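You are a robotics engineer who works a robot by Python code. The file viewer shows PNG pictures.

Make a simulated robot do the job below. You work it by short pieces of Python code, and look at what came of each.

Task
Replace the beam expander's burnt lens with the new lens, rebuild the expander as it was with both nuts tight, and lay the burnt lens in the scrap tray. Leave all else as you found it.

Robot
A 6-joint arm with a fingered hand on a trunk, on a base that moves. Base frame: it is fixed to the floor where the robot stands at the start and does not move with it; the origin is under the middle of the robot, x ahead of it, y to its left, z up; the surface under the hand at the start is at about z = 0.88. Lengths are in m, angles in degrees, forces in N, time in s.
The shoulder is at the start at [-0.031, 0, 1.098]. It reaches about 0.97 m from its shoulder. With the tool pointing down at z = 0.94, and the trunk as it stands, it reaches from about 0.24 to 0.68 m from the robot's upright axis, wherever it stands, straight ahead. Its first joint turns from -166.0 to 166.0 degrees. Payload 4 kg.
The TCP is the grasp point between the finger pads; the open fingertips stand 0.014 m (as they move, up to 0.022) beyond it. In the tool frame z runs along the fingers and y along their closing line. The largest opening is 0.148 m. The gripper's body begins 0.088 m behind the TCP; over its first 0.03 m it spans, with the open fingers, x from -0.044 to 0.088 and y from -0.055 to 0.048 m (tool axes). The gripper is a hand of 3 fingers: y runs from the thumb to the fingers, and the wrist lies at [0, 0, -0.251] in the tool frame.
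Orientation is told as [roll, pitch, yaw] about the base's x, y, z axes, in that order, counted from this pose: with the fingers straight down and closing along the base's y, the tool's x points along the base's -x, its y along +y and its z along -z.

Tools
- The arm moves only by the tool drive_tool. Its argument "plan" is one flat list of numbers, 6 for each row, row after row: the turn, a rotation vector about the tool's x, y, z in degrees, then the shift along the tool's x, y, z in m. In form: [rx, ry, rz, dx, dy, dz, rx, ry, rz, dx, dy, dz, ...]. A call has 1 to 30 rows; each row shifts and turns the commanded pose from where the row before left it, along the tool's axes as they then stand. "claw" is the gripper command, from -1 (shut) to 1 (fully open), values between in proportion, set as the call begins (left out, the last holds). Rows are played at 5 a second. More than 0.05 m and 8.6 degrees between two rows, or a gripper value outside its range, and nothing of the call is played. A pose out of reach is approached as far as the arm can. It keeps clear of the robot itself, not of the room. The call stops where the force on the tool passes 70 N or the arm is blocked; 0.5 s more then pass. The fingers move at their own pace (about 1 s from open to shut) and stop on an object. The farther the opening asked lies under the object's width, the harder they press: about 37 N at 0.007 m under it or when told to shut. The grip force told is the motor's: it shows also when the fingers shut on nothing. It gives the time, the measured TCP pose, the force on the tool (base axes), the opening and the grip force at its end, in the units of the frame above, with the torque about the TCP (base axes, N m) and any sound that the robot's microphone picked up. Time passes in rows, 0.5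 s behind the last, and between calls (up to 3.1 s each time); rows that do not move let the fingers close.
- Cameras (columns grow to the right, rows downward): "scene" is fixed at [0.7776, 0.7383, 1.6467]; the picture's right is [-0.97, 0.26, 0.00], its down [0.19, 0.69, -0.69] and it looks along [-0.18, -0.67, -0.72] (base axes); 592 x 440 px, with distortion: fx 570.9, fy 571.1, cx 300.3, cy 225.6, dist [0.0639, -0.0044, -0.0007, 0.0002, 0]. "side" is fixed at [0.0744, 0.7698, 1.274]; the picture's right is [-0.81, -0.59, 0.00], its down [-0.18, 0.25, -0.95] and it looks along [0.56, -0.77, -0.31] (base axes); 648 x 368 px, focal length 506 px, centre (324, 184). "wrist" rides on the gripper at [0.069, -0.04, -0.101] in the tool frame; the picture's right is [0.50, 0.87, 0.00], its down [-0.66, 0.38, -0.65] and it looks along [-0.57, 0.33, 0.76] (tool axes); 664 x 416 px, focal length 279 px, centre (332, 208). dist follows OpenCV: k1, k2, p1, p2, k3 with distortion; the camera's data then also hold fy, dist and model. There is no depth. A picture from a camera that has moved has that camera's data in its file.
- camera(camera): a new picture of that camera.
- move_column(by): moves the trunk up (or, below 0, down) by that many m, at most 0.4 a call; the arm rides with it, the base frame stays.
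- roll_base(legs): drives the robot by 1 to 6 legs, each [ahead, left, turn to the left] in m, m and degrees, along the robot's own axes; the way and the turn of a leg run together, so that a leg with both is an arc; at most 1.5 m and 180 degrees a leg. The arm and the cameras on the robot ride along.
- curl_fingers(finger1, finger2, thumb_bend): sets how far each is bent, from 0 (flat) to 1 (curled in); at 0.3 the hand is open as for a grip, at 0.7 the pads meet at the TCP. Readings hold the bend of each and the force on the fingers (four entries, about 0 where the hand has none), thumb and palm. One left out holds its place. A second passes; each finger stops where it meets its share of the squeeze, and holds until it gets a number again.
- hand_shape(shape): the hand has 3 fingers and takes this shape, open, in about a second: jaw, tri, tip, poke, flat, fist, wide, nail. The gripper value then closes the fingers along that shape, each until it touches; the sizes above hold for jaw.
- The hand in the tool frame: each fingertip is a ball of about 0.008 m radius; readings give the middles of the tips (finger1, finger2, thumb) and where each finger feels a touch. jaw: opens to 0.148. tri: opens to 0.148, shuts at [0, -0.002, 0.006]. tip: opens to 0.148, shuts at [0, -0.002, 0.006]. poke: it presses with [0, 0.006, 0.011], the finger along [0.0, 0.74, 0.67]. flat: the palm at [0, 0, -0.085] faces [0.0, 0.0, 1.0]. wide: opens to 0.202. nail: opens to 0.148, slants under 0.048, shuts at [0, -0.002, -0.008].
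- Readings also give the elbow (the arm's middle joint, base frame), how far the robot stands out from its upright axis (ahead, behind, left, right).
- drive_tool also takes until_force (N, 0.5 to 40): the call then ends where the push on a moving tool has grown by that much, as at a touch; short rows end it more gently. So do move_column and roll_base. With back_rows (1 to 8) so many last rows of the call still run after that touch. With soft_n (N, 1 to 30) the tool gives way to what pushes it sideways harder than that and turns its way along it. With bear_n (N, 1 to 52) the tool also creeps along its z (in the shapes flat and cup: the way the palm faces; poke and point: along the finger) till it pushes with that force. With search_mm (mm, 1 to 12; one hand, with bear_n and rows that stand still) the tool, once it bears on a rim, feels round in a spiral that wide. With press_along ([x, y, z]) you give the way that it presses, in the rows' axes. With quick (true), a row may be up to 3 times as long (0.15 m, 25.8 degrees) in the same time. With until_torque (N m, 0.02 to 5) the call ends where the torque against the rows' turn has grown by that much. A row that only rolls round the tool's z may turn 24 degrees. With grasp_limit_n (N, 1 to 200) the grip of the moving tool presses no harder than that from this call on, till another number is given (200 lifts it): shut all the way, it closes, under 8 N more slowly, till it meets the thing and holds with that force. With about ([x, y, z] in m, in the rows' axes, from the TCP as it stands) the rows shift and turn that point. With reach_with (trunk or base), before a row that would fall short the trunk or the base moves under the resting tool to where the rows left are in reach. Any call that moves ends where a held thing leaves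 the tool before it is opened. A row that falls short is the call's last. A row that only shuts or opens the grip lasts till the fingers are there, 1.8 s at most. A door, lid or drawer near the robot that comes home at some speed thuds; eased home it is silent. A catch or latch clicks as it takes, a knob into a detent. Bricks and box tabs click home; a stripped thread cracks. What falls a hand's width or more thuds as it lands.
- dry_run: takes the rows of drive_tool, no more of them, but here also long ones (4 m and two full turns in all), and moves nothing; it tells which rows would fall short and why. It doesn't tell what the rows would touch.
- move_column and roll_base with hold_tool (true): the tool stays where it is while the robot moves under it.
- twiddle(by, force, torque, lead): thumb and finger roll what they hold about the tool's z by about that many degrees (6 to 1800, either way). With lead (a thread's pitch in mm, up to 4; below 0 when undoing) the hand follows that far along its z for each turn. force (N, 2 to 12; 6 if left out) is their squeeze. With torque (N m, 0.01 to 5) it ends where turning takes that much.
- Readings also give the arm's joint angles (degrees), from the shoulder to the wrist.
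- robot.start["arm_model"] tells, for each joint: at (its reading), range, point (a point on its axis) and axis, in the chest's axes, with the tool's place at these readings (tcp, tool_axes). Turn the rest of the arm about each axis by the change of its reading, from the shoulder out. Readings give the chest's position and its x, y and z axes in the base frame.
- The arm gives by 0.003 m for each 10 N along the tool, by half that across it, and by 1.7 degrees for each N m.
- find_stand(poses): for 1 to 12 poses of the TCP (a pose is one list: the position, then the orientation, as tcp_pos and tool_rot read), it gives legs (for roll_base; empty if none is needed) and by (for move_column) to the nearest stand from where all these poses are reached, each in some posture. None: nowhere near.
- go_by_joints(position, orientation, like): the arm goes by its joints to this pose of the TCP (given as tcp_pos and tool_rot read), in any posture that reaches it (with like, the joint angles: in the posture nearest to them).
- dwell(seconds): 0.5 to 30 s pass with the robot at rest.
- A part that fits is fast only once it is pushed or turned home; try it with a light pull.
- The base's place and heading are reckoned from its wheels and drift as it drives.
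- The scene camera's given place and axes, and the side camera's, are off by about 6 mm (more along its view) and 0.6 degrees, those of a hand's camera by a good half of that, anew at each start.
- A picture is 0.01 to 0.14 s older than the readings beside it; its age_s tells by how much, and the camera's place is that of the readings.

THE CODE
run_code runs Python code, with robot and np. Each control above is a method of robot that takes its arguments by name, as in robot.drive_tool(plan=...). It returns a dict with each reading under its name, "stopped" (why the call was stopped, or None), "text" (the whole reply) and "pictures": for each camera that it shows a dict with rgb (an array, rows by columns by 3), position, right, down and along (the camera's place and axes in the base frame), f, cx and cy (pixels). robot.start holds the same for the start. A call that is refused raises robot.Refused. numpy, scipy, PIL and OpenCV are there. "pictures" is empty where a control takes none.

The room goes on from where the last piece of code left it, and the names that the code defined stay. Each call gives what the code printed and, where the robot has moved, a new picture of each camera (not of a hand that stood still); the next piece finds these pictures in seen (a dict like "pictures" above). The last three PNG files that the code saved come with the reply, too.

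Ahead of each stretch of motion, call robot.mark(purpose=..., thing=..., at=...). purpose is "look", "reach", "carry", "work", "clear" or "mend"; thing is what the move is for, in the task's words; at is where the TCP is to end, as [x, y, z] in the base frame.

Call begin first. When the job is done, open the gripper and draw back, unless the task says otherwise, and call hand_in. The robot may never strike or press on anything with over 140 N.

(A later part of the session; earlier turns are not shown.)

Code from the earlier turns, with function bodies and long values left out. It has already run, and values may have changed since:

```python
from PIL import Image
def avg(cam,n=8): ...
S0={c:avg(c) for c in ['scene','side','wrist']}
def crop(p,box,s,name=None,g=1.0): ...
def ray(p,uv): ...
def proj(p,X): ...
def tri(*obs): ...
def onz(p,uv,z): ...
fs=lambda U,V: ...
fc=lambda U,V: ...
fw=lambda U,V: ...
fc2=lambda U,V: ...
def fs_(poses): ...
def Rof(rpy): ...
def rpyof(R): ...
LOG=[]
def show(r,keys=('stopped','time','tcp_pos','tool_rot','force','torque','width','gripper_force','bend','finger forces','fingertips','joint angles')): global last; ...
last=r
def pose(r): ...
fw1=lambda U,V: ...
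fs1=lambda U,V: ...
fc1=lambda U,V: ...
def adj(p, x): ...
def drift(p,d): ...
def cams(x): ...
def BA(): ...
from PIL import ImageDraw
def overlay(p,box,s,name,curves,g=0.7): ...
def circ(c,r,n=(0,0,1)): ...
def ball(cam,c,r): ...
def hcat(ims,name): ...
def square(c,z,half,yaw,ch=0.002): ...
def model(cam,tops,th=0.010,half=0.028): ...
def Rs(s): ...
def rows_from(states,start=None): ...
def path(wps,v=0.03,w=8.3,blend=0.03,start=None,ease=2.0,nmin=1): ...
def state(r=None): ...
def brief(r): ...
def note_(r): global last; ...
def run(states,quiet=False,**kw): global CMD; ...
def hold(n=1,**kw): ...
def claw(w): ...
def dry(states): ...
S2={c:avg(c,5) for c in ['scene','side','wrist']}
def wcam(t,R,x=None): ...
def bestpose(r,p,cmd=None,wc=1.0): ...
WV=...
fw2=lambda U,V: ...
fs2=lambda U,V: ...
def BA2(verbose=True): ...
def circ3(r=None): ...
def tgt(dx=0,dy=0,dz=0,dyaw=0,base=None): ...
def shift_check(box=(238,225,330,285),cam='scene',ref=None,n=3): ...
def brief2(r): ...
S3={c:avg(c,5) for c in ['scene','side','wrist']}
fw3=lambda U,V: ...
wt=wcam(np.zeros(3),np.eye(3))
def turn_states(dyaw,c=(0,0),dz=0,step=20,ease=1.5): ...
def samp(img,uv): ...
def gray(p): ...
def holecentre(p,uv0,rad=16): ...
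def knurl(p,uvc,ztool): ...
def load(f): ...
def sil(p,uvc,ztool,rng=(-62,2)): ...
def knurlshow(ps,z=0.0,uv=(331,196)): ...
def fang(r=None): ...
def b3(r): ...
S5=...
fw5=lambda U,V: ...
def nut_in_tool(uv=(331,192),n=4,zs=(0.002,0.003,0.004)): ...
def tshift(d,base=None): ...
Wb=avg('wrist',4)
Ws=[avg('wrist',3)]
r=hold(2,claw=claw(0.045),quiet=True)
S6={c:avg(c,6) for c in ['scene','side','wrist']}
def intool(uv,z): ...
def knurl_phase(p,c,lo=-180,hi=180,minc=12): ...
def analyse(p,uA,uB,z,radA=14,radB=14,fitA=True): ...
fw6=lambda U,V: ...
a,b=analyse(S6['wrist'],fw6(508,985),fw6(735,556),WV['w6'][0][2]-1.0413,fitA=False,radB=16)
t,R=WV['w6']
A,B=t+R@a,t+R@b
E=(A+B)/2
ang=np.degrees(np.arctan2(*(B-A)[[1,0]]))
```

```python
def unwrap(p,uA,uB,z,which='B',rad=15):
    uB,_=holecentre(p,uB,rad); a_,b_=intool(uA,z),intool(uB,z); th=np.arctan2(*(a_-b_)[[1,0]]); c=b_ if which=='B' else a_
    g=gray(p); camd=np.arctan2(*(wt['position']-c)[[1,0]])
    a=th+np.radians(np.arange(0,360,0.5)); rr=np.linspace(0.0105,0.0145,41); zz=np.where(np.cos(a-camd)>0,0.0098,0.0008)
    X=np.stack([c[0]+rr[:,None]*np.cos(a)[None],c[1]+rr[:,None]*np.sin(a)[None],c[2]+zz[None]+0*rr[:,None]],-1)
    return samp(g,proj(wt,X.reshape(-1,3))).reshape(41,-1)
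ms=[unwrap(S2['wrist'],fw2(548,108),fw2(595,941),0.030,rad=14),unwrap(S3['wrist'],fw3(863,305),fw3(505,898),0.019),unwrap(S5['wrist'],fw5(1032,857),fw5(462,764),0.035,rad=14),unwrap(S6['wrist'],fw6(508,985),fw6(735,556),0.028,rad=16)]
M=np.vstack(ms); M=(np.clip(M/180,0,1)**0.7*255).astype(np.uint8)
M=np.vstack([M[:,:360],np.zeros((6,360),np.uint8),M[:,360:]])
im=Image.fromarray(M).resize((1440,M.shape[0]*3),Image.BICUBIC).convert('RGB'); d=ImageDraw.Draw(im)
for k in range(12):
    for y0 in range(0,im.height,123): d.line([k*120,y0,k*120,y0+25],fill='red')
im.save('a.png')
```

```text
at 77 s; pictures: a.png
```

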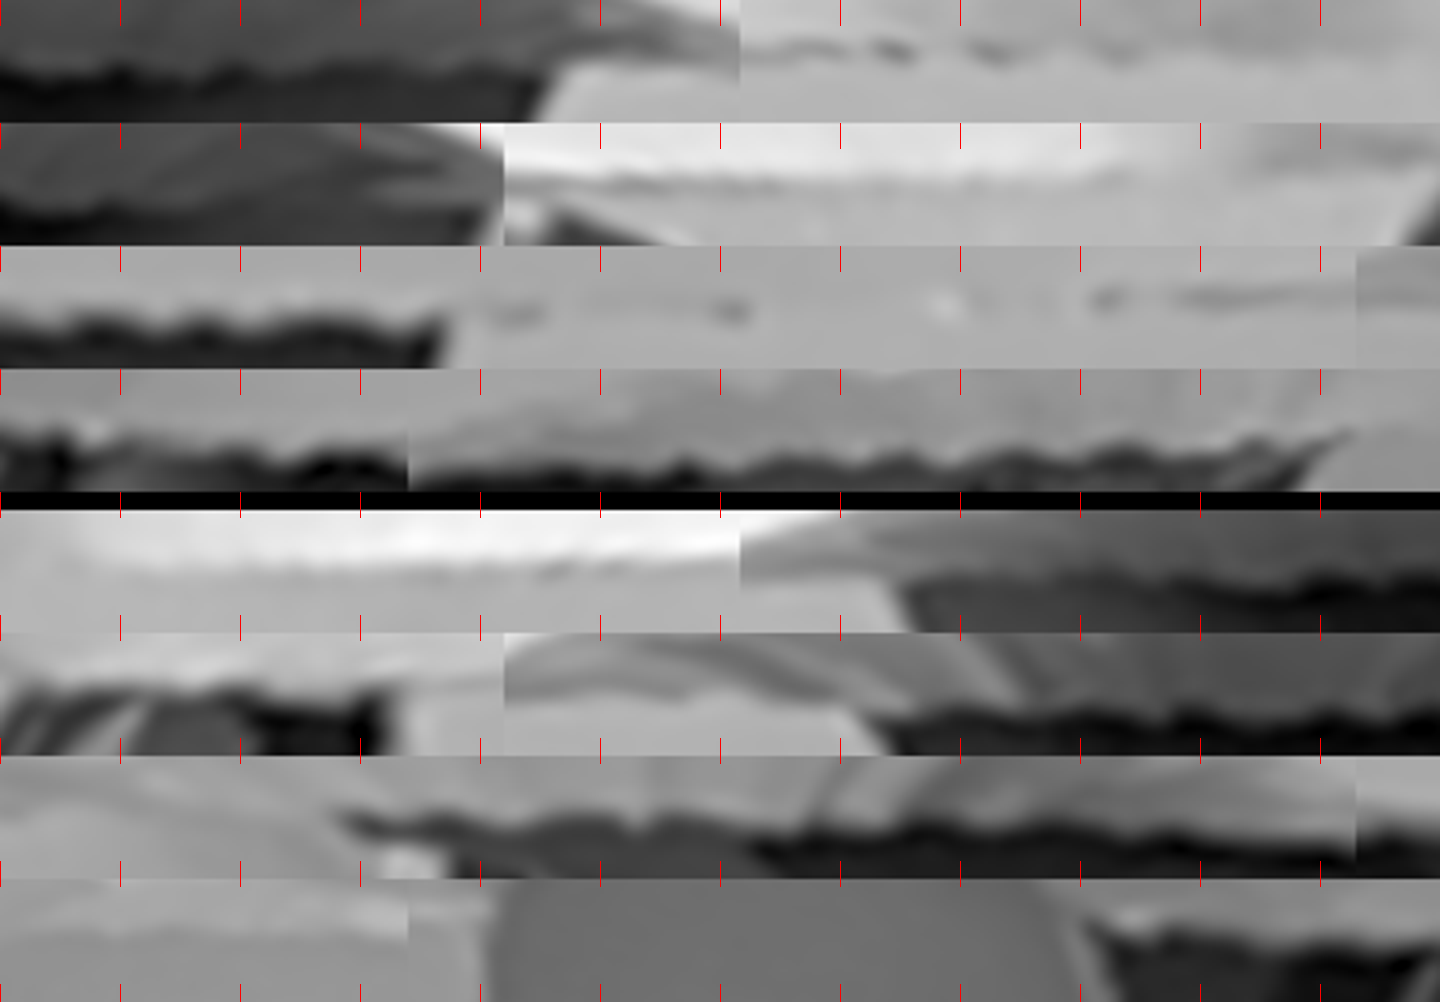

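```python
CMD=np.r_[WV['w6'][0],rpyof(WV['w6'][1])]
print(CMD)
robot.mark(purpose='mend',thing='near nut (regrip)',at=[B[0],B[1],1.042])
st=path([[B[0],B[1],1.064,0,0,CMD[5]-4],[B[0],B[1],1.0435,0,0,CMD[5]-6]],v=0.008,blend=0.005)
r=run(st+[st[-1]],claw=claw(0.038),quiet=True); b3(r)
W,uvc=nut_in_tool((331,193),zs=(0.001,0.002,0.003))
```

```text
[  0.5928   0.0786   1.0697   0.0529   0.5405 -55.4922]
t=78.4  pos=[0.5875 0.1006 1.0429] yaw=-61.5 F=[ 0.6 -0.1  0.9] Ftool=[-0.4  0.5 -0.9] Tz=0.02 w=0.0387 gf=0.0 ff=[0.0, 0.0, 0.1] lag=[-1.  1. -1.] tipz=[6.  5.8 6.3] J7=-28.6
uv [329.55 189.72] [19.3 23.2] tool [0.5879 0.1011 1.0439] [[1.6, -1.8, 1.0], [0.9, -1.5, 2.0], [0.3, -1.1, 3.0]]
at 78 s; pictures: scene, wrist, side
```

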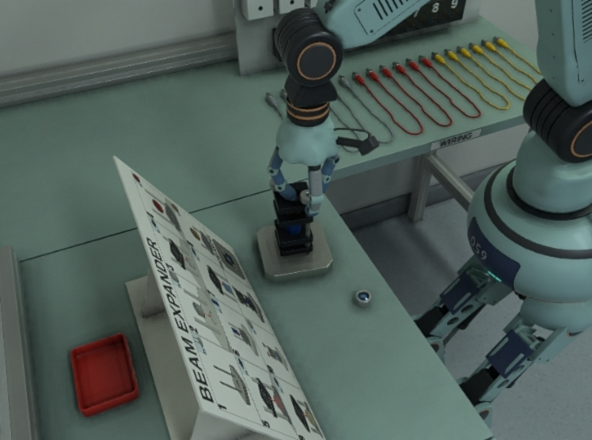

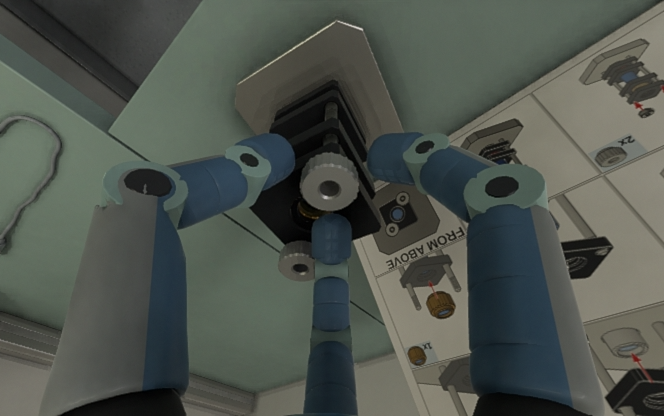

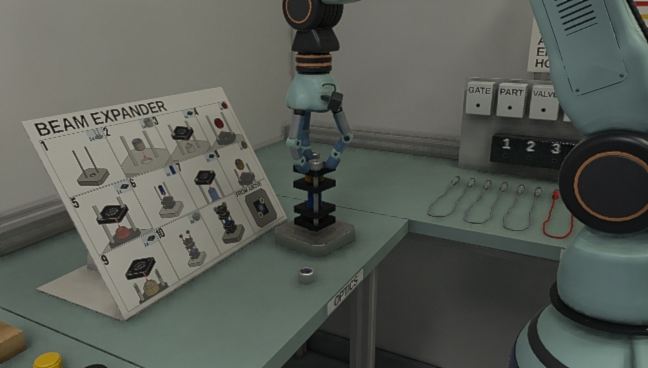

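```python
s=tshift([0.0007,-0.0014,0.0017]); r=run([s,s],quiet=True); b3(r)
r=hold(3,claw=-1,grasp_limit_n=14,quiet=True); b3(r); print(circ3())
Wa,uvc=nut_in_tool((331,195),zs=(0,0.0005,0.001))
robot.mark(purpose='work',thing='near nut (unscrew)',at=list(CMD[:3]))
r=run(turn_states(11,step=3,ease=1),quiet=True); b3(r)
Wb=avg('wrist',4); knurlshow([Wa,Wb],0.0005)
```

```text
t=79.0  pos=[0.585  0.1009 1.0417] yaw=-61.5 F=[-1.1 -0.2  0.6] Ftool=[ 0.3 -1.1 -0.6] Tz=-0.05 w=0.0387 gf=0.0 ff=[0.1, 0.0, 0.1] lag=[-1.  1. -1.] tipz=[6.  5.8 6.3] J7=-28.6
t=80.5  pos=[0.587  0.0995 1.0417] yaw=-61.5 F=[ 0.5 -1.2  1.3] Ftool=[-1.3 -0.1 -1.3] Tz=0.02 w=0.0212 gf=14.2 ff=[3.0, 5.5, 2.3] lag=[ 0. 13.  0.] tipz=[6.  6.9 6.4] J7=-28.5
(array([ 0.0018, -0.001 ]), np.float64(0.01957056722711848))
uv [332.07 192.52] [19.5 22.1] tool [0.5864 0.0999 1.0422] [[1.5, -0.5, 0.0], [1.2, -0.4, 0.5], [0.8, -0.2, 1.0]]
t=82.0  pos=[0.5861 0.0999 1.0416] yaw=-51.0 F=[-0.6  0.4  1.4] Ftool=[ 0.7 -0.2 -1.4] Tz=-0.23 w=0.0216 gf=13.9 ff=[13.2, 20.1, 11.1] lag=[ 7. 18. -0.] tipz=[5.2 5.9 5.1] J7=-38.9
[332.07 192.52]
[333.   194.28]
at 82 s; pictures: scene, wrist, side, a.png
```

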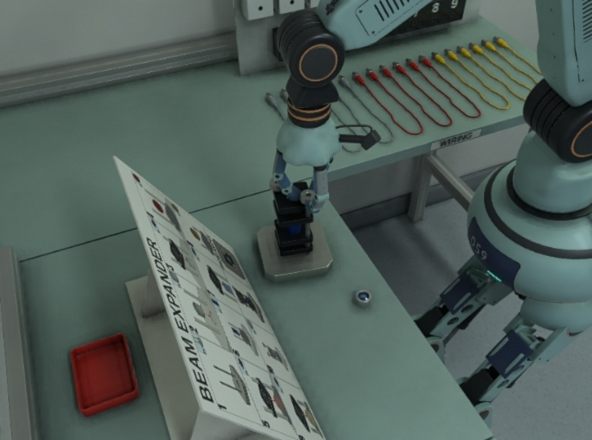

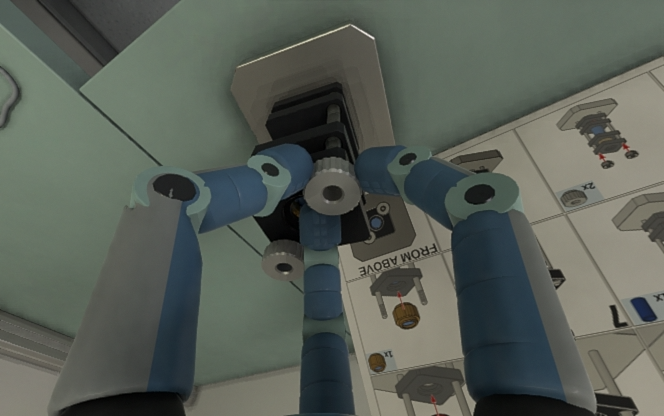

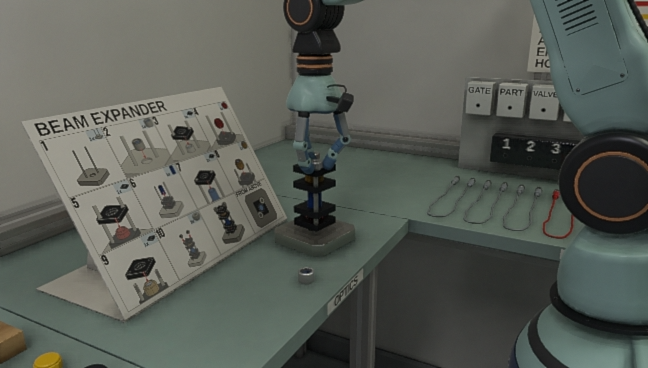

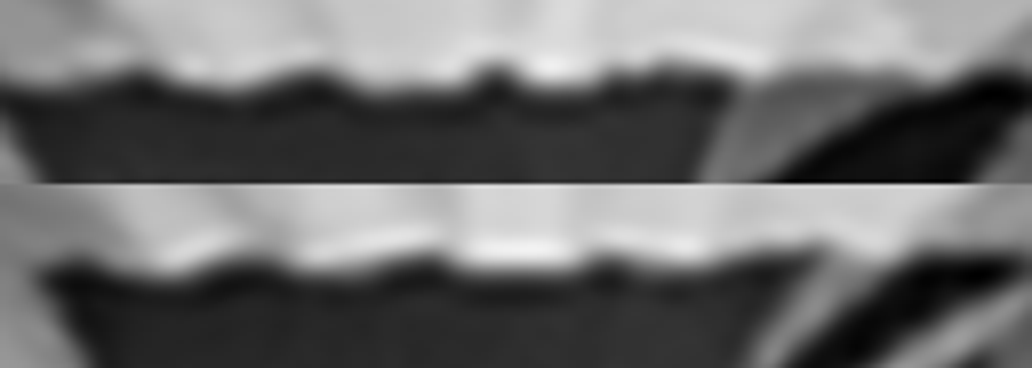

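```python
r=run(turn_states(-24,step=6,ease=1,dz=0.001),quiet=True); b3(r)
Wc=avg('wrist',4)
r=run(turn_states(-10,step=3,ease=1),quiet=True); b3(r)
Wd=avg('wrist',4); knurlshow([Wb,Wc,Wd],0.001)
```

```text
t=83.7  pos=[0.5866 0.0975 1.0415] yaw=-74.7 F=[ 1.1 -6.1 -0.6] Ftool=[-6.2 -0.6  0.7] Tz=0.06 w=0.0227 gf=13.7 ff=[15.2, 14.5, 12.2] lag=[-11.  -4.  -0.] tipz=[5.2 5.8 5.1] J7=-15.6
t=85.2  pos=[0.5856 0.0999 1.0397] yaw=-84.1 F=[-1.6 -3.3 -0.3] Ftool=[-3.1 -1.9  0.3] Tz=0.27 w=0.0227 gf=14.5 ff=[13.5, 14.7, 11.5] lag=[-7. -3. -0.] tipz=[4.6 6.3 5.1] J7=-5.9
[333.   194.28]
[335.05 192.12]
[332.52 194.78]
at 85 s; pictures: scene, wrist, side, a.png
```

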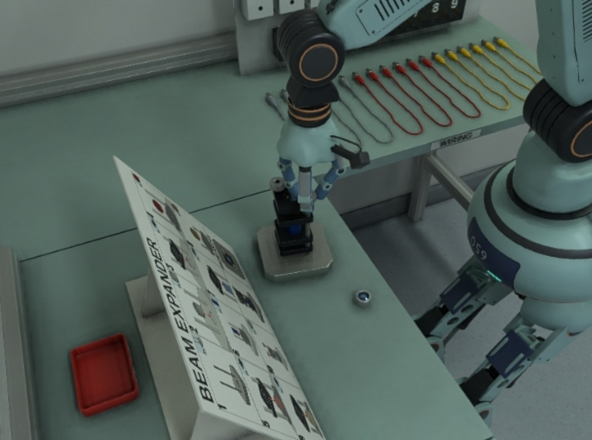

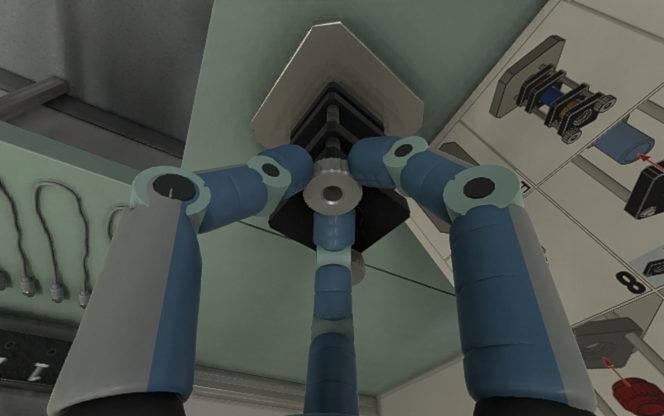

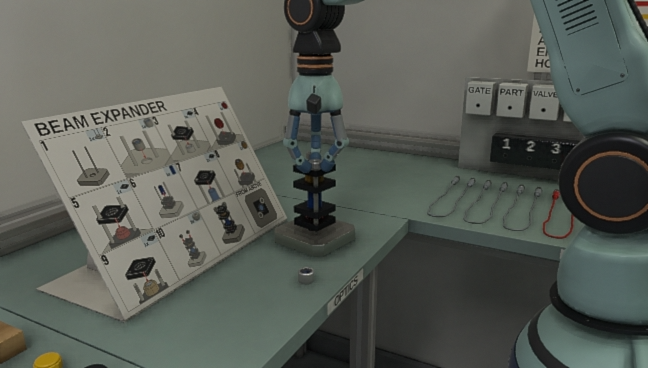

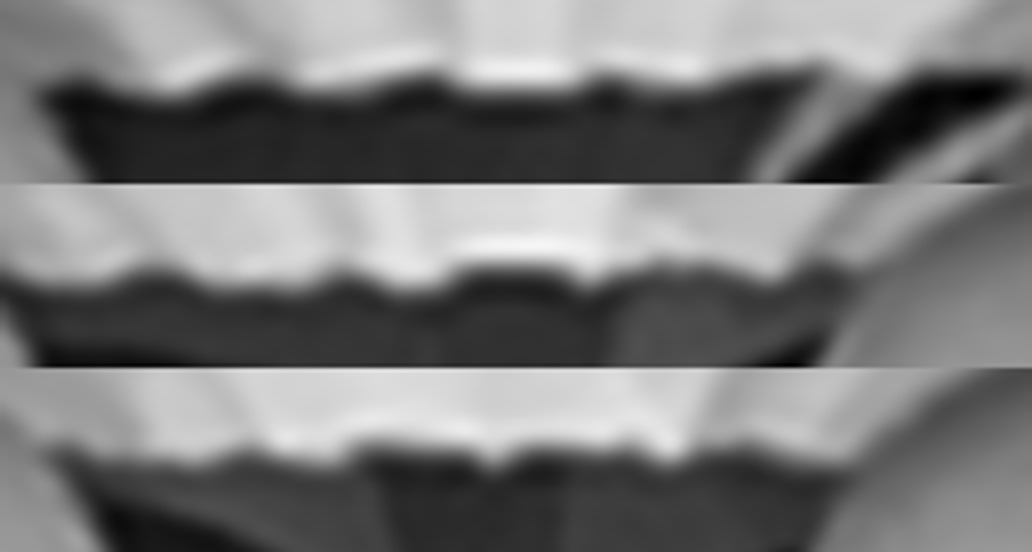

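```python
def shares(l,r=0.0125):
    n=np.array([l['finger forces'][i] for i in (0,1,4)]); T=np.array(l['fingertips']); a=np.arctan2(T[:,1],T[:,0])
    R=Rof(l['tool_rot']); F=R.T@np.array(l['force']); Tz=(R.T@np.array(l['torque']))[2]
    M=np.array([-np.sin(a),np.cos(a),[r]*3]); b=np.array([F[0]-(n*np.cos(a)).sum(),F[1]-(n*np.sin(a)).sum(),Tz])
    return n,np.linalg.solve(M,b),np.degrees(a),F
for l in LOG:
    n=[l['finger forces'][i] for i in (0,1,4)]
    if min(n)>3:
        n,t,a,F=shares(l); yaw=l['tool_rot'][2]; base=0 if l['time']<18 else 4.6 if l['time']<72 else -12
        wa=(yaw+180-a-base)%360
        tc=np.array(l['touch']); 
        print(f"t={l['time']:5.1f} T={l['torque'][2]:5.2f} n={n.round(0)} t/n={(t/n).round(2)} F={F.round(1)} ang={wa.round(0)} lag={fang(l).round(0)} rt={(np.linalg.norm(tc[:,:2],axis=1)*1000).round(1)} z={(tc[:,2]*1000).round(1)}")
```

```text
t=  9.1 T= 0.02 n=[7. 6. 5.] t/n=[-0.12  0.01 -0.15] F=[ 0.9  0.7 -0.4] ang=[261. 142.  21.] lag=[-1. -2. -1.] rt=[13.8 12.1 14.4] z=[8.3 6.7 5.3]
t=  9.7 T=-0.02 n=[23. 22. 21.] t/n=[ 0.04  0.05 -0.02] F=[-0.6  0.7  0.4] ang=[260. 137.  18.] lag=[-0.  3.  2.] rt=[14.2 11.8 12.5] z=[6.5 5.2 5.3]
t= 10.4 T=-0.05 n=[22. 24. 20.] t/n=[0.04 0.05 0.1 ] F=[-1.6  2.4 -0.4] ang=[259. 138.  21.] lag=[4. 4. 2.] rt=[13.3 13.  12.9] z=[6.  5.9 5.4]
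t= 11.2 T=-0.09 n=[22. 26. 20.] t/n=[ 0.09 -0.01  0.27] F=[-2.2  3.1 -0.1] ang=[261. 138.  28.] lag=[ 4.  7. -3.] rt=[13.4 12.3 12.6] z=[4.3 6.5 4. ]
t= 11.9 T=-0.17 n=[22. 25. 21.] t/n=[0.05 0.17 0.39] F=[-0.7  3.   0.2] ang=[258. 148.  30.] lag=[ 9. -1. -3.] rt=[12.6 12.8 13.5] z=[5.3 6.3 4.5]
t= 12.6 T=-0.20 n=[22. 24. 22.] t/n=[0.11 0.16 0.44] F=[1.  2.2 0.1] ang=[261. 149.  33.] lag=[ 9.  0. -3.] rt=[12.9 13.1 12.9] z=[5.  5.7 3.9]
t= 13.2 T=-0.13 n=[23. 24. 20.] t/n=[0.08 0.14 0.25] F=[-3.1  3.  -1. ] ang=[264. 149.  37.] lag=[10.  5. -3.] rt=[13.7 12.1 12.9] z=[4.8 5.9 4.8]
t= 13.9 T=-0.26 n=[25. 23. 21.] t/n=[0.27 0.3  0.34] F=[-3.3  2.7 -0.7] ang=[268. 152.  41.] lag=[10.  5. -3.] rt=[11.8 11.1 12.8] z=[5.2 5.2 4.4]
t= 14.7 T=-0.34 n=[26. 24. 21.] t/n=[0.34 0.4  0.41] F=[-2.5  2.7  0.6] ang=[272. 155.  42.] lag=[10.  7. -0.] rt=[13.2 11.3 13.4] z=[4.6 5.4 4.8]
t= 15.6 T=-0.41 n=[29. 23. 23.] t/n=[0.43 0.51 0.37] F=[-3.3  3.   0.7] ang=[275. 158.  45.] lag=[10.  7.  0.] rt=[13.6 11.1 11.9] z=[5.7 5.  4. ]
t= 16.5 T=-0.37 n=[34. 22. 23.] t/n=[0.38 0.73 0.04] F=[-7.6  3.9 -0.2] ang=[280. 165.  50.] lag=[9. 5. 0.] rt=[14.5  9.2 14.2] z=[5.6 5.2 4.8]
t= 22.8 T= 0.03 n=[6. 4. 6.] t/n=[-0.07 -0.01 -0.36] F=[-0.3 -0.9 -0.2] ang=[290. 170.  48.] lag=[-1. -1.  1.] rt=[13.7 11.8 15. ] z=[6.6 4.2 5.2]
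t= 24.7 T=-0.14 n=[10.  7.  7.] t/n=[0.38 0.72 0.32] F=[-0.9  0.   0. ] ang=[302. 182.  71.] lag=[ 8.  8. -1.] rt=[12.7 11.  13.8] z=[5.3 5.3 5. ]
t= 26.2 T=-0.10 n=[9. 5. 8.] t/n=[0.54 0.27 0.19] F=[ 0.7  3.2 -0.1] ang=[302. 198.  71.] lag=[ 8. -8. -1.] rt=[12.  10.1 15.1] z=[5.6 4.6 5. ]
t= 29.5 T=-0.02 n=[24. 22. 24.] t/n=[ 0.02  0.1  -0.04] F=[ 0.3 -1.5  0.5] ang=[312. 195.  71.] lag=[-2. -4. -0.] rt=[13.3 14.  11.4] z=[4.8 4.2 5.6]
t= 30.2 T=-0.18 n=[26. 28. 30.] t/n=[ 0.08 -0.07  0.47] F=[ 3.7 -1.8  0.3] ang=[316. 194.  92.] lag=[16. 18. -0.] rt=[13.3 14.1 12.5] z=[4.2 5.3 4.8]
t= 32.1 T=-0.03 n=[4. 5. 4.] t/n=[0.25 0.12 0.2 ] F=[-0.7  0.7  0.8] ang=[331. 209.  94.] lag=[ 1.  3. -2.] rt=[14.2 12.7 12.7] z=[8.1 6.3 5.1]
t= 33.4 T=-0.21 n=[16. 11. 12.] t/n=[0.32 0.48 0.53] F=[1.8 1.5 0.4] ang=[338. 219. 111.] lag=[14. 13.  1.] rt=[13.  12.3 12.8] z=[5.6 4.5 5.5]
t= 34.1 T=-0.22 n=[17. 12. 12.] t/n=[0.42 0.52 0.36] F=[-0.4  1.7  0.8] ang=[340. 218. 110.] lag=[11. 14.  1.] rt=[12.9 12.6 13. ] z=[5.6 6.4 5. ]
t= 34.8 T=-0.27 n=[19. 12. 13.] t/n=[0.43 0.68 0.42] F=[0.7 2.  0.5] ang=[342. 222. 111.] lag=[10. 10.  1.] rt=[13.2 11.6 12.9] z=[6.2 5.3 4.5]
t= 35.5 T=-0.29 n=[19. 12. 13.] t/n=[0.48 0.75 0.39] F=[-1.   2.4 -0.7] ang=[343. 226. 111.] lag=[8. 5. 1.] rt=[13.5 11.2 12.8] z=[6.  5.1 5.3]
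t= 37.0 T=-0.47 n=[37. 33. 36.] t/n=[0.37 0.3  0.39] F=[-2.3  1.3  3.5] ang=[343. 227. 116.] lag=[12.  9.  0.] rt=[13.  11.9 12.4] z=[3.6 5.4 3.3]
t= 38.3 T=-0.57 n=[40. 34. 37.] t/n=[0.39 0.43 0.42] F=[-2.   0.6  2.9] ang=[347. 230. 117.] lag=[12.  9.  2.] rt=[14.  12.3 12.6] z=[5.2 5.9 3.8]
t= 68.5 T=-0.01 n=[7. 5. 7.] t/n=[ 0.16  0.05 -0.07] F=[-0.3  0.1  0.1] ang=[ 62. 302. 184.] lag=[2. 2. 0.] rt=[12.9 13.  12.3] z=[5.8 6.  6.3]
t= 70.6 T=-0.21 n=[11.  9. 10.] t/n=[0.44 0.7  0.57] F=[ 1.1 -1.2 -0.4] ang=[ 76. 318. 205.] lag=[9. 7. 0.] rt=[14.2 13.2 11.8] z=[6.4 6.  6. ]
t= 71.8 T=-0.35 n=[37. 32. 38.] t/n=[0.29 0.18 0.3 ] F=[ 0.2  0.1 -3. ] ang=[ 78. 318. 208.] lag=[ 9.  9. -1.] rt=[14.2 14.  11.8] z=[5.6 4.2 5.1]
t= 82.0 T=-0.23 n=[13. 20. 11.] t/n=[0.21 0.17 1.1 ] F=[ 0.7 -0.2 -1.4] ang=[104. 333. 231.] lag=[ 7. 18. -0.] rt=[13.8 16.  13.2] z=[ 5.5 14.4  4.4]
t= 83.7 T= 0.06 n=[15. 14. 12.] t/n=[ 0.02  0.14 -0.59] F=[-6.2 -0.6  0.7] ang=[ 98. 331. 208.] lag=[-11.  -4.  -0.] rt=[14.5 11.4 12.7] z=[4.7 6.7 4.9]
t= 85.2 T= 0.27 n=[14. 15. 12.] t/n=[-0.61 -0.31 -0.77] F=[-3.1 -1.9  0.3] ang=[ 85. 321. 198.] lag=[-7. -3. -0.] rt=[13.2 13.7 12.4] z=[4.7 9.  4.8]
at 85 s; pictures: none, as the robot has not moved
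```

```python
r=hold(2,claw=claw(0.033),quiet=True); b3(r); print(r.get('touch'))
W,uvc=nut_in_tool((332,194),zs=(0,0.001,0.002))
crop(W,(250,110,420,290),6,'a.png',.6)
```

```text
t=86.5  pos=[0.5856 0.1013 1.0434] yaw=-84.5 F=[-0.4 -0.8 -0.4] Ftool=[-0.8 -0.4  0.4] Tz=-0.01 w=0.0337 gf=0.1 ff=[0.1, 0.0, 0.0] lag=[-2. -1.  0.] tipz=[4.7 6.1 5.8] J7=-5.6
None
uv [329.58 194.34] [19.1 22.1] tool [0.5857 0.1009 1.0433] [[0.1, -1.0, -0.0], [-0.6, -0.6, 1.0], [-1.2, -0.2, 2.0]]
at 87 s; pictures: scene, wrist, side, a.png
```

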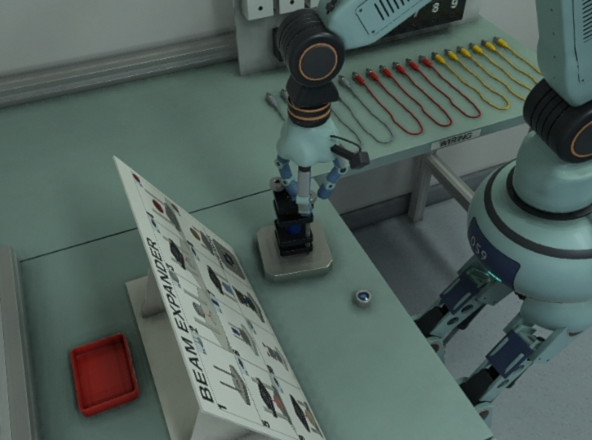

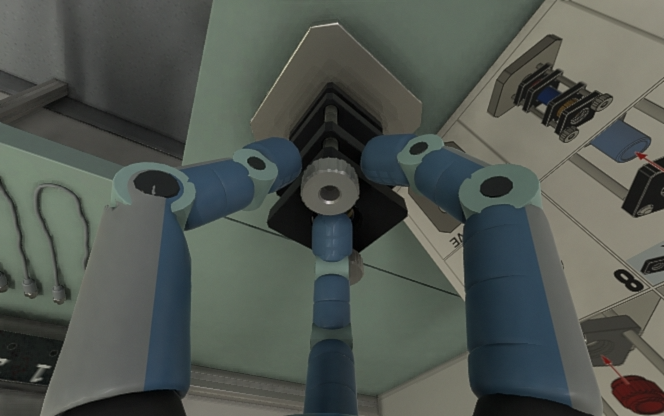

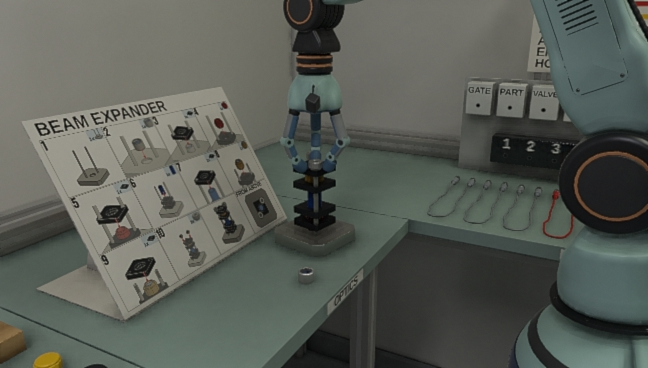

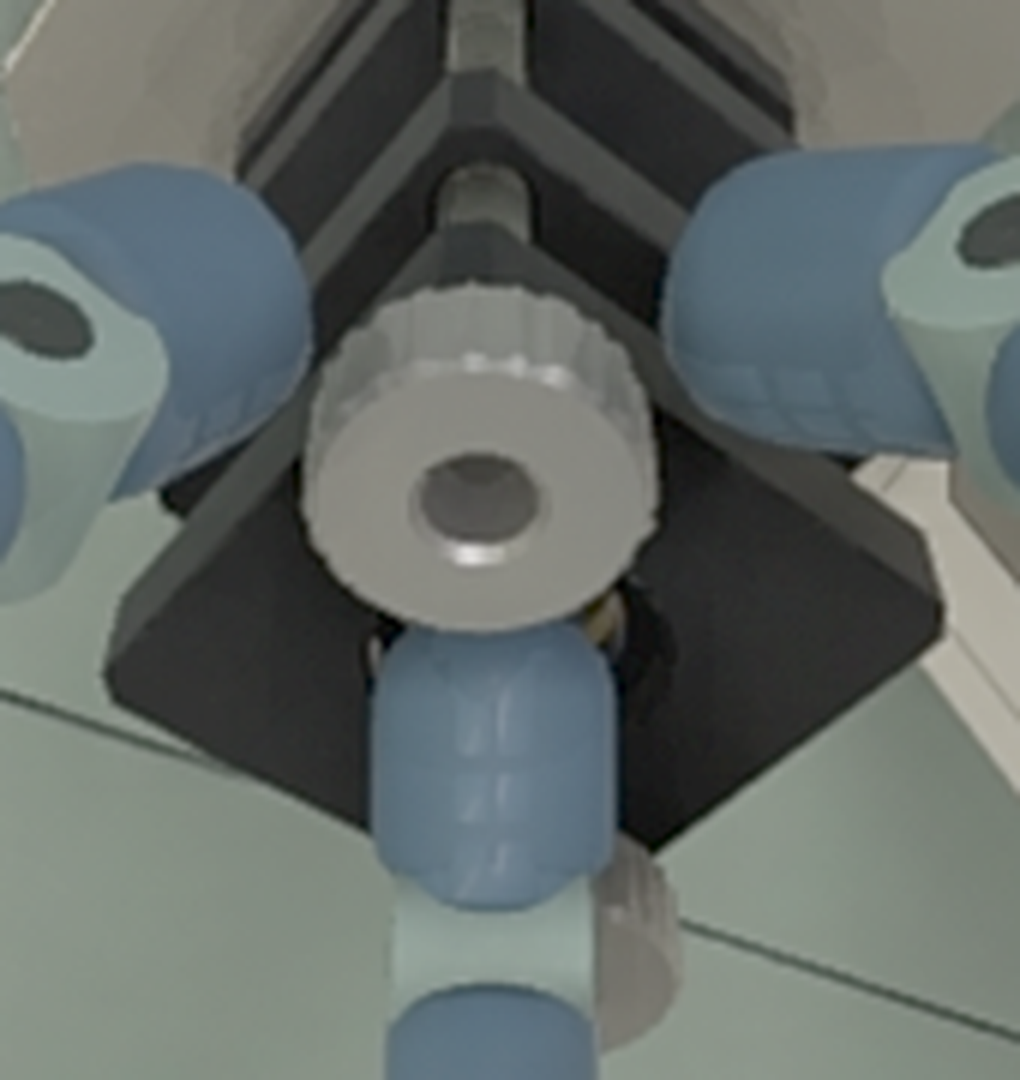

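```python
def sh2(l):
    """finger forces taken as magnitudes -> tangential shares"""
    f=np.array([l['finger forces'][i] for i in (0,1,4)]); T=np.array(l['fingertips']); a=np.arctan2(T[:,1],T[:,0])
    R=Rof(l['tool_rot']); F=R.T@np.array(l['force']); Tz=(R.T@np.array(l['torque']))[2]; t=np.zeros(3)
    for it in range(30):
        n=np.sqrt(np.maximum(f*f-t*t,(0.5*f)**2)); M=np.array([-np.sin(a),np.cos(a),[0.0125]*3])
        t=0.5*t+0.5*np.linalg.solve(M,[F[0]-(n*np.cos(a)).sum(),F[1]-(n*np.sin(a)).sum(),Tz])
    return f,t,F,Tz
def mon(r,pic=True):
    f,t,F,Tz=sh2(r); tc=r.get('touch') or [None]*3
    s=f"t={r['time']} {r['stopped'] or ''} yaw={r['tool_rot'][2]} T={Tz:.2f} f={f.round(0)} t/f={(t/np.maximum(f,1)).round(2)} F={F.round(1)} lag={fang(r).round(0)} tipz={(np.array(r['fingertips'])[:,2]*1000).round(1)} tz={[None if x is None else round(x[2]*1000,1) for x in tc]}"
    W=None
    if pic:
        W=avg('wrist',3)
        try: uvc,ax=holecentre(W,(332,195),17); s+=f" uv={uvc.round(1)}"
        except Exception as e: pass
    print(s); return f,t,F,Tz,W
robot.mark(purpose='work',thing='near nut (break loose)',at=list(CMD[:3]))
s=tshift([-0.0006,-0.0006,0.0]); r=run([s,s,s,s],claw=-1,grasp_limit_n=28,quiet=True); *_,W0=mon(r)
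Ws=[W0]; yaws=[r['tool_rot'][2]]
for i,(d,n) in enumerate([(10,4),(7,5),(6,4),(6,4),(6,4),(6,4)]):
    r=run([tgt(dyaw=d*(k+1)/n) for k in range(n)],quiet=True); f,t,F,Tz,W=mon(r); Ws.append(W); yaws.append(r['tool_rot'][2])
    if r['stopped'] or F[0]<-3.5 or np.hypot(*F[:2])>7 or fang(r)[:2].min()<3 or (t/f)[:2].max()>0.58 or min(np.array(r['fingertips'])[:,2])<0.0028: print('abort'); break
knurlshow(Ws,0.0005); print(yaws)
```

```text
t=87.9  yaw=-84.5 T=-0.00 f=[18. 17. 20.] t/f=[ 0.    0.04 -0.03] F=[-0.  -1.   0.7] lag=[ 2. -6. -2.] tipz=[6.3 4.4 5.7] tz=[6.3, 4.2, 6.1] uv=[334.  193.5]
t=89.1  yaw=-75.0 T=0.15 f=[25. 28. 28.] t/f=[0.1  0.01 0.33] F=[0.1 0.1 0.7] lag=[ 8.  9. -2.] tipz=[4.8 5.8 5.7] tz=[5.0, 5.9, 7.0] uv=[332.9 195.3]
t=90.4  yaw=-68.1 T=0.25 f=[27. 28. 28.] t/f=[0.15 0.16 0.41] F=[ 0.8 -1.1 -0.2] lag=[10. 12. -2.] tipz=[5.  4.9 5.7] tz=[5.6, 6.5, 5.7] uv=[333.5 195.7]
t=91.6  yaw=-62.4 T=0.34 f=[31. 26. 26.] t/f=[0.34 0.38 0.25] F=[-4.2 -1.3  0.2] lag=[ 8. 12. -2.] tipz=[6.  4.9 5.7] tz=[5.6, 4.7, 5.9] uv=[333.8 194. ]
abort
[334.06 193.51]
[332.9  195.28]
[333.46 195.72]
[333.8  193.99]
[-84.5, -75.0, -68.1, -62.4]
at 92 s; pictures: scene, wrist, side, a.png
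```

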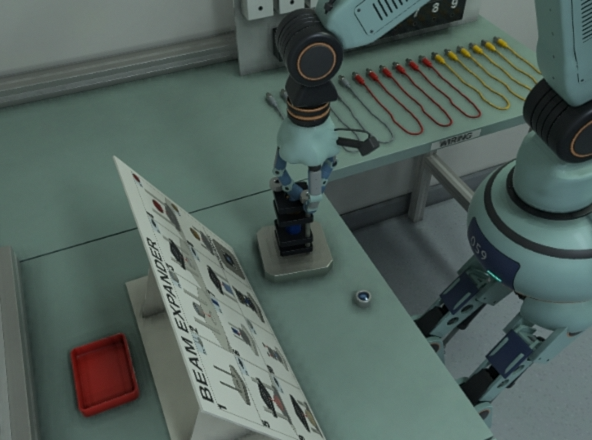

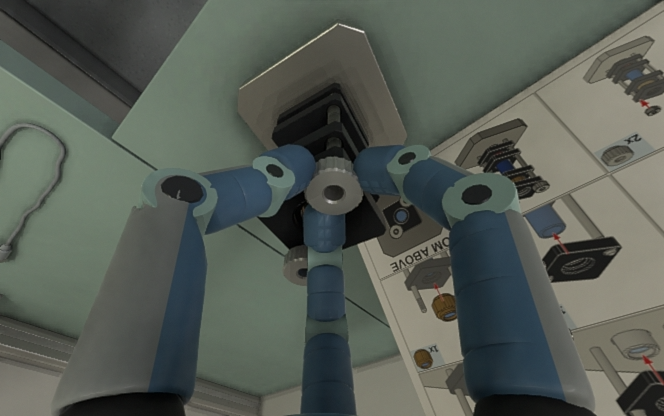

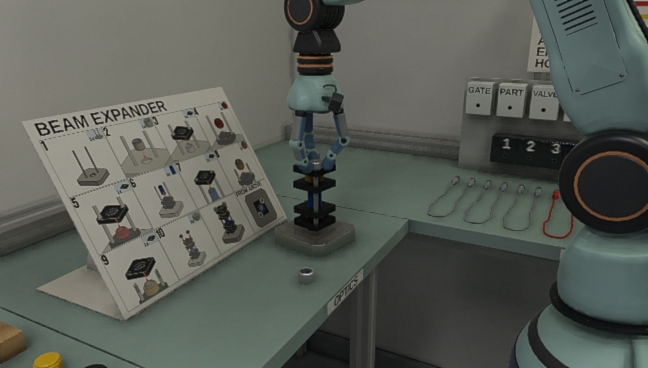

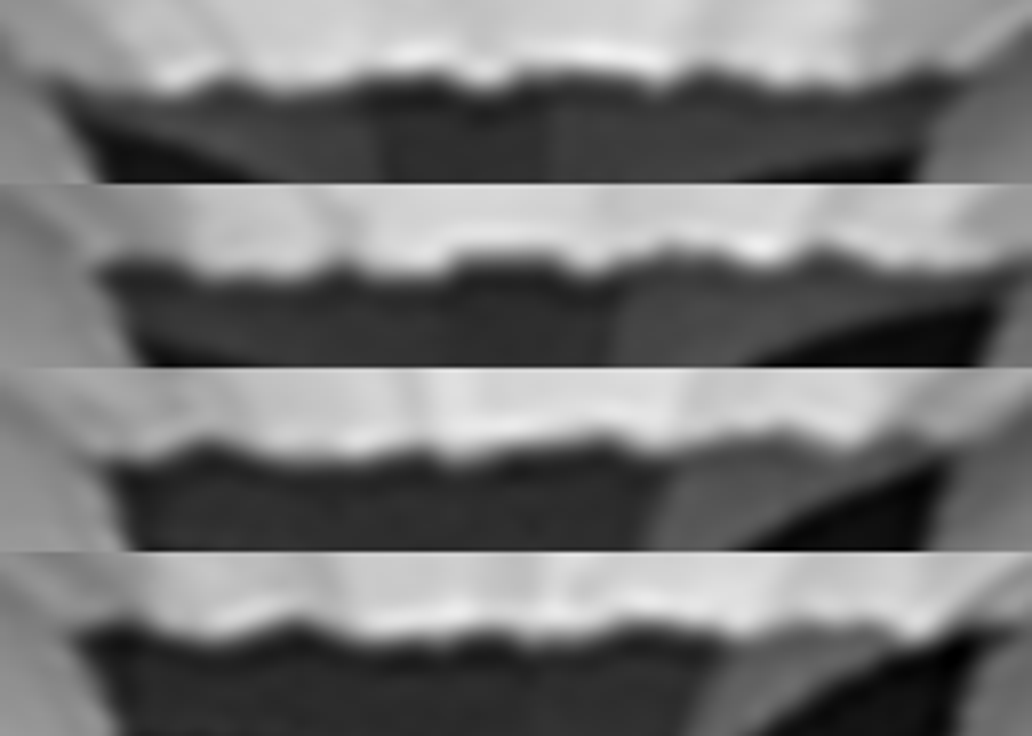

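```python
r=hold(2,claw=claw(0.033),grasp_limit_n=16,quiet=True); b3(r)
W,uvc=nut_in_tool((332,194),zs=(0,0.001,0.002))
c=intool(uvc,0.001); s=tshift([c[0],c[1],0]); r=run([s,s,s],claw=-1,quiet=True); *_,W0=mon(r)
Ws=[W0]; yaws=[r['tool_rot'][2]]
for i,(d,n,lim) in enumerate([(-15,4,16),(-3,4,22),(-3,4,200)]):
    r=run([tgt(dyaw=d*(k+1)/n) for k in range(n)],claw=-1,grasp_limit_n=lim,quiet=True); f,t,F,Tz,W=mon(r); Ws.append(W); yaws.append(r['tool_rot'][2])
    if r['stopped'] or F[0]>3.5 or np.hypot(*F[:2])>7 or fang(r)[:2].max()>-3 or min(np.array(r['fingertips'])[:,2])<0.0028: print('abort'); break
knurlshow(Ws,0.0005); print(yaws)
```

```text
t=92.8  pos=[0.5857 0.0998 1.0428] yaw=-61.8 F=[-0.2 -0.9  0.4] Ftool=[-0.7 -0.6 -0.3] Tz=0.0 w=0.034 gf=0.0 ff=[0.0, 0.0, 0.1] lag=[-0.  1.  0.] tipz=[5.8 5.7 6.5] J7=-28.6
uv [332.8  193.99] [19.1 22.1] tool [0.5854 0.1002 1.0424] [[1.0, 0.1, 0.0], [0.3, 0.5, 1.0], [-0.4, 0.9, 2.0]]
t=94.2  yaw=-61.9 T=0.04 f=[15. 18. 16.] t/f=[0.01 0.07 0.11] F=[-3.  -1.7 -1.3] lag=[ 3.  6. -0.] tipz=[6.3 5.4 5.9] tz=[5.7, 8.8, 5.6] uv=[333.9 193.4]
t=95.5  yaw=-76.3 T=-0.10 f=[16. 13. 16.] t/f=[-0.04 -0.08 -0.4 ] F=[-2.4 -1.5 -1.4] lag=[-9. -0. -0.] tipz=[5.3 5.9 5.9] tz=[5.6, 5.7, 6.5] uv=[334.8 192.9]
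abort
[333.91 193.44]
[334.8 192.9]
[-61.9, -76.3]
at 95 s; pictures: scene, wrist, side, a.png
```

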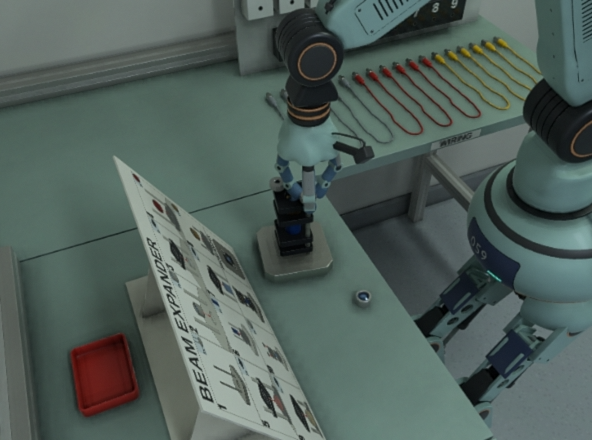

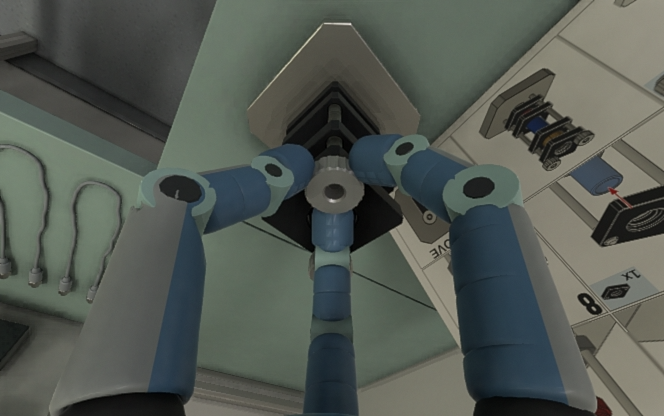

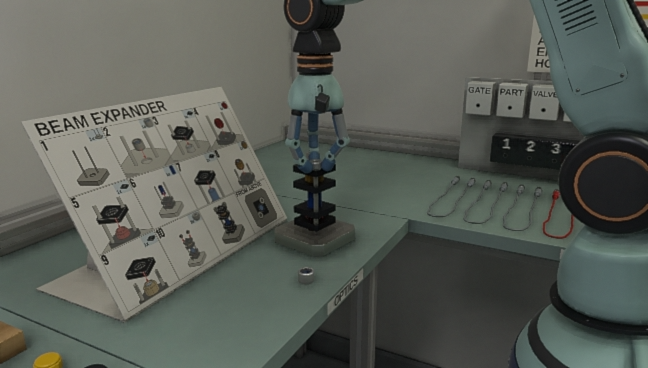

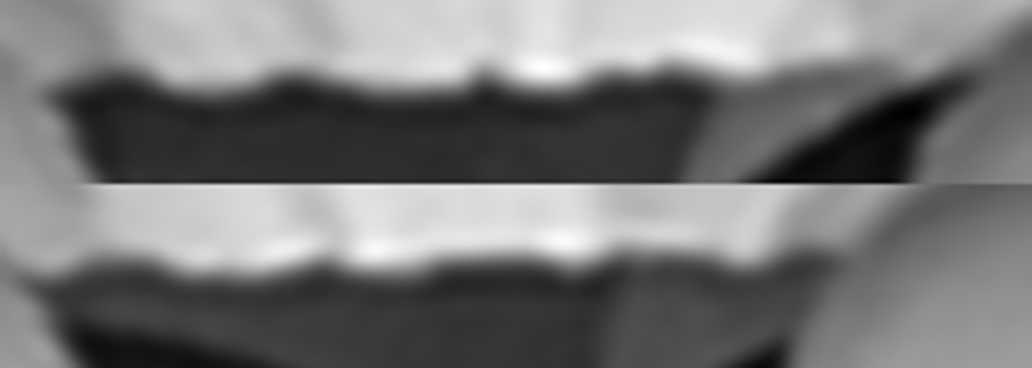

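```python
for i,(d,n,lim) in enumerate([(-10,4,18),(-4,4,24),(-3,4,200),(-3,4,200)]):
    r=run([tgt(dyaw=d*(k+1)/n) for k in range(n)],claw=-1,grasp_limit_n=lim,quiet=True); f,t,F,Tz,W=mon(r); Ws.append(W); yaws.append(r['tool_rot'][2])
    if r['stopped'] or F[0]>3.5 or np.hypot(*F[:2])>7 or fang(r)[:2].max()>-2 or min(np.array(r['fingertips'])[:,2])<0.0028 or abs(Tz)>0.42: print('abort'); break
knurlshow(Ws[1:],0.0005); print(yaws[1:])
```

```text
t=96.8  yaw=-85.8 T=-0.37 f=[18. 18. 20.] t/f=[-0.49 -0.51 -0.6 ] F=[-2.3 -2.6  0.9] lag=[-11.  -4.  -0.] tipz=[5.3 5.9 5.9] tz=[6.0, 6.6, 6.3] uv=[334.3 193.5]
t=98.0  yaw=-89.8 T=-0.49 f=[24. 26. 25.] t/f=[-0.53 -0.52 -0.52] F=[-1.4 -3.5 -0.4] lag=[-11.  -2.   0.] tipz=[5.3 6.1 4.7] tz=[5.0, 6.2, 4.8] uv=[334.6 194.1]
abort
[334.8 192.9]
[334.25 193.46]
[334.6  194.07]
[-76.3, -85.8, -89.8]
at 98 s; pictures: scene, wrist, side, a.png
```

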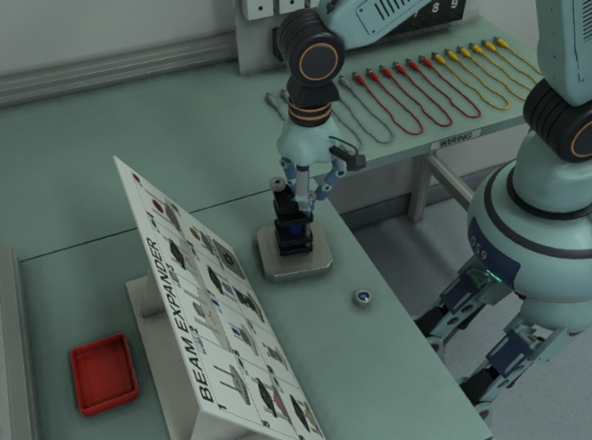

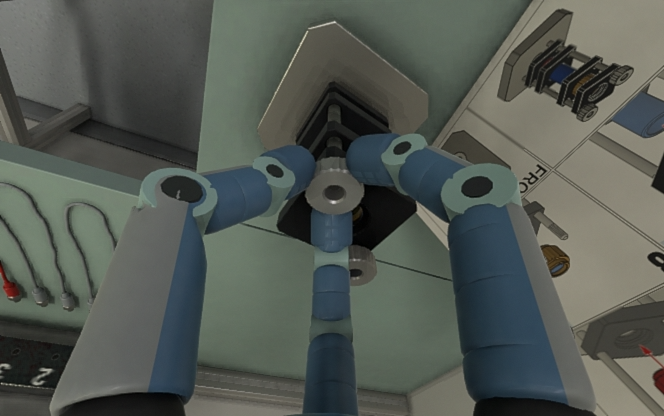

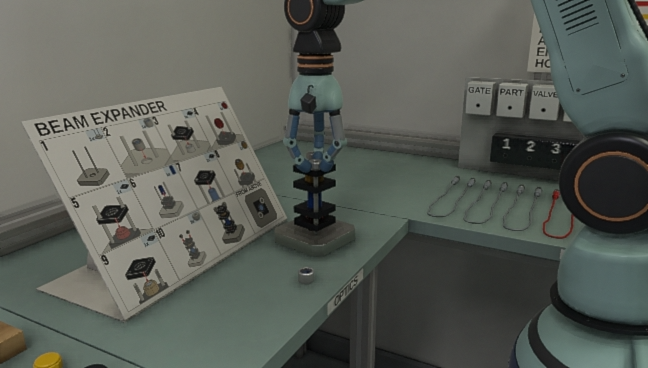

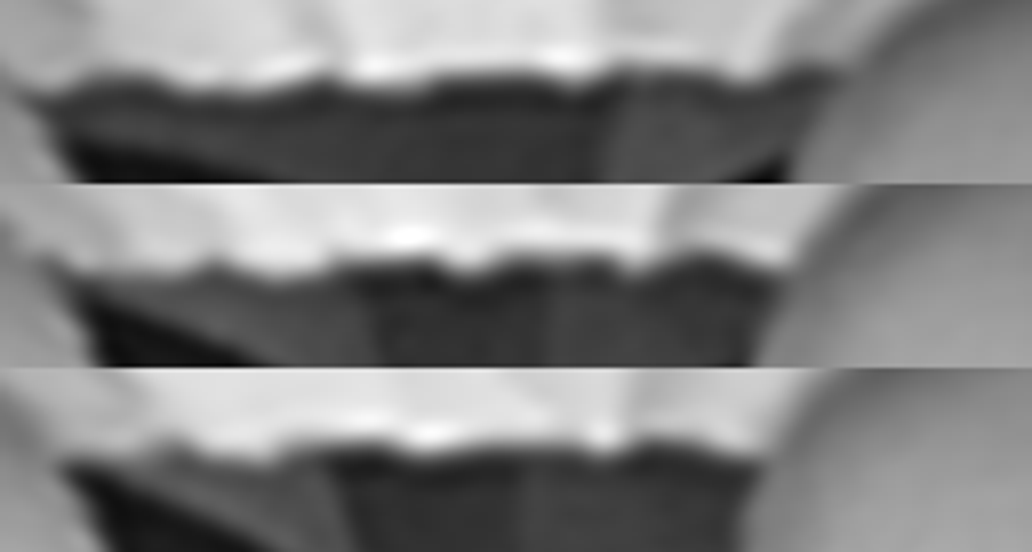

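```python
r=run([tgt(dyaw=-5*(k+1)/4) for k in range(4)],claw=-1,grasp_limit_n=30,quiet=True); f,t,F,Tz,W=mon(r); Ws.append(W); yaws.append(r['tool_rot'][2])
print(r['touch'],r['fingertips'],r['finger forces'],r['torque'])
knurlshow(Ws[2:],0.0005); print(yaws[2:]); shift_check((250,225,340,290),ref=S6['scene']);
crop(W,(230,90,440,300),5,'b.png',.6)
```

```text
resynced
t=99.6 stopped in row 4: the held thing left the tool; the commanded pose is now the measured one yaw=-95.5 T=0.01 f=[ 0. 10.  0.] t/f=[-8.2  -0.08  9.73] F=[ 8.2 -1.7 -7.3] lag=[60. 54. 11.] tipz=[3.9 6.8 5.9] tz=[None, -11.3, None] uv=[330.1 196.3]
[None, [-0.0314, 0.0047, -0.0113], None] [[0.0, 0.0057, 0.0039], [-0.0089, -0.004, 0.0068], [0.0008, -0.0043, 0.0059]] [0.0, 10.2, 0.0, 0.1, 0.0, 0.0] [-0.29, 0.0, -0.01]
[334.25 193.46]
[334.6  194.07]
[329.67 197.65]
[-85.8, -89.8, -95.5]
scene cc 0.937 shift px [-1.37 -6.3 ] rot 0.44
at 102 s; pictures: scene, wrist, side, a.png, b.png
```

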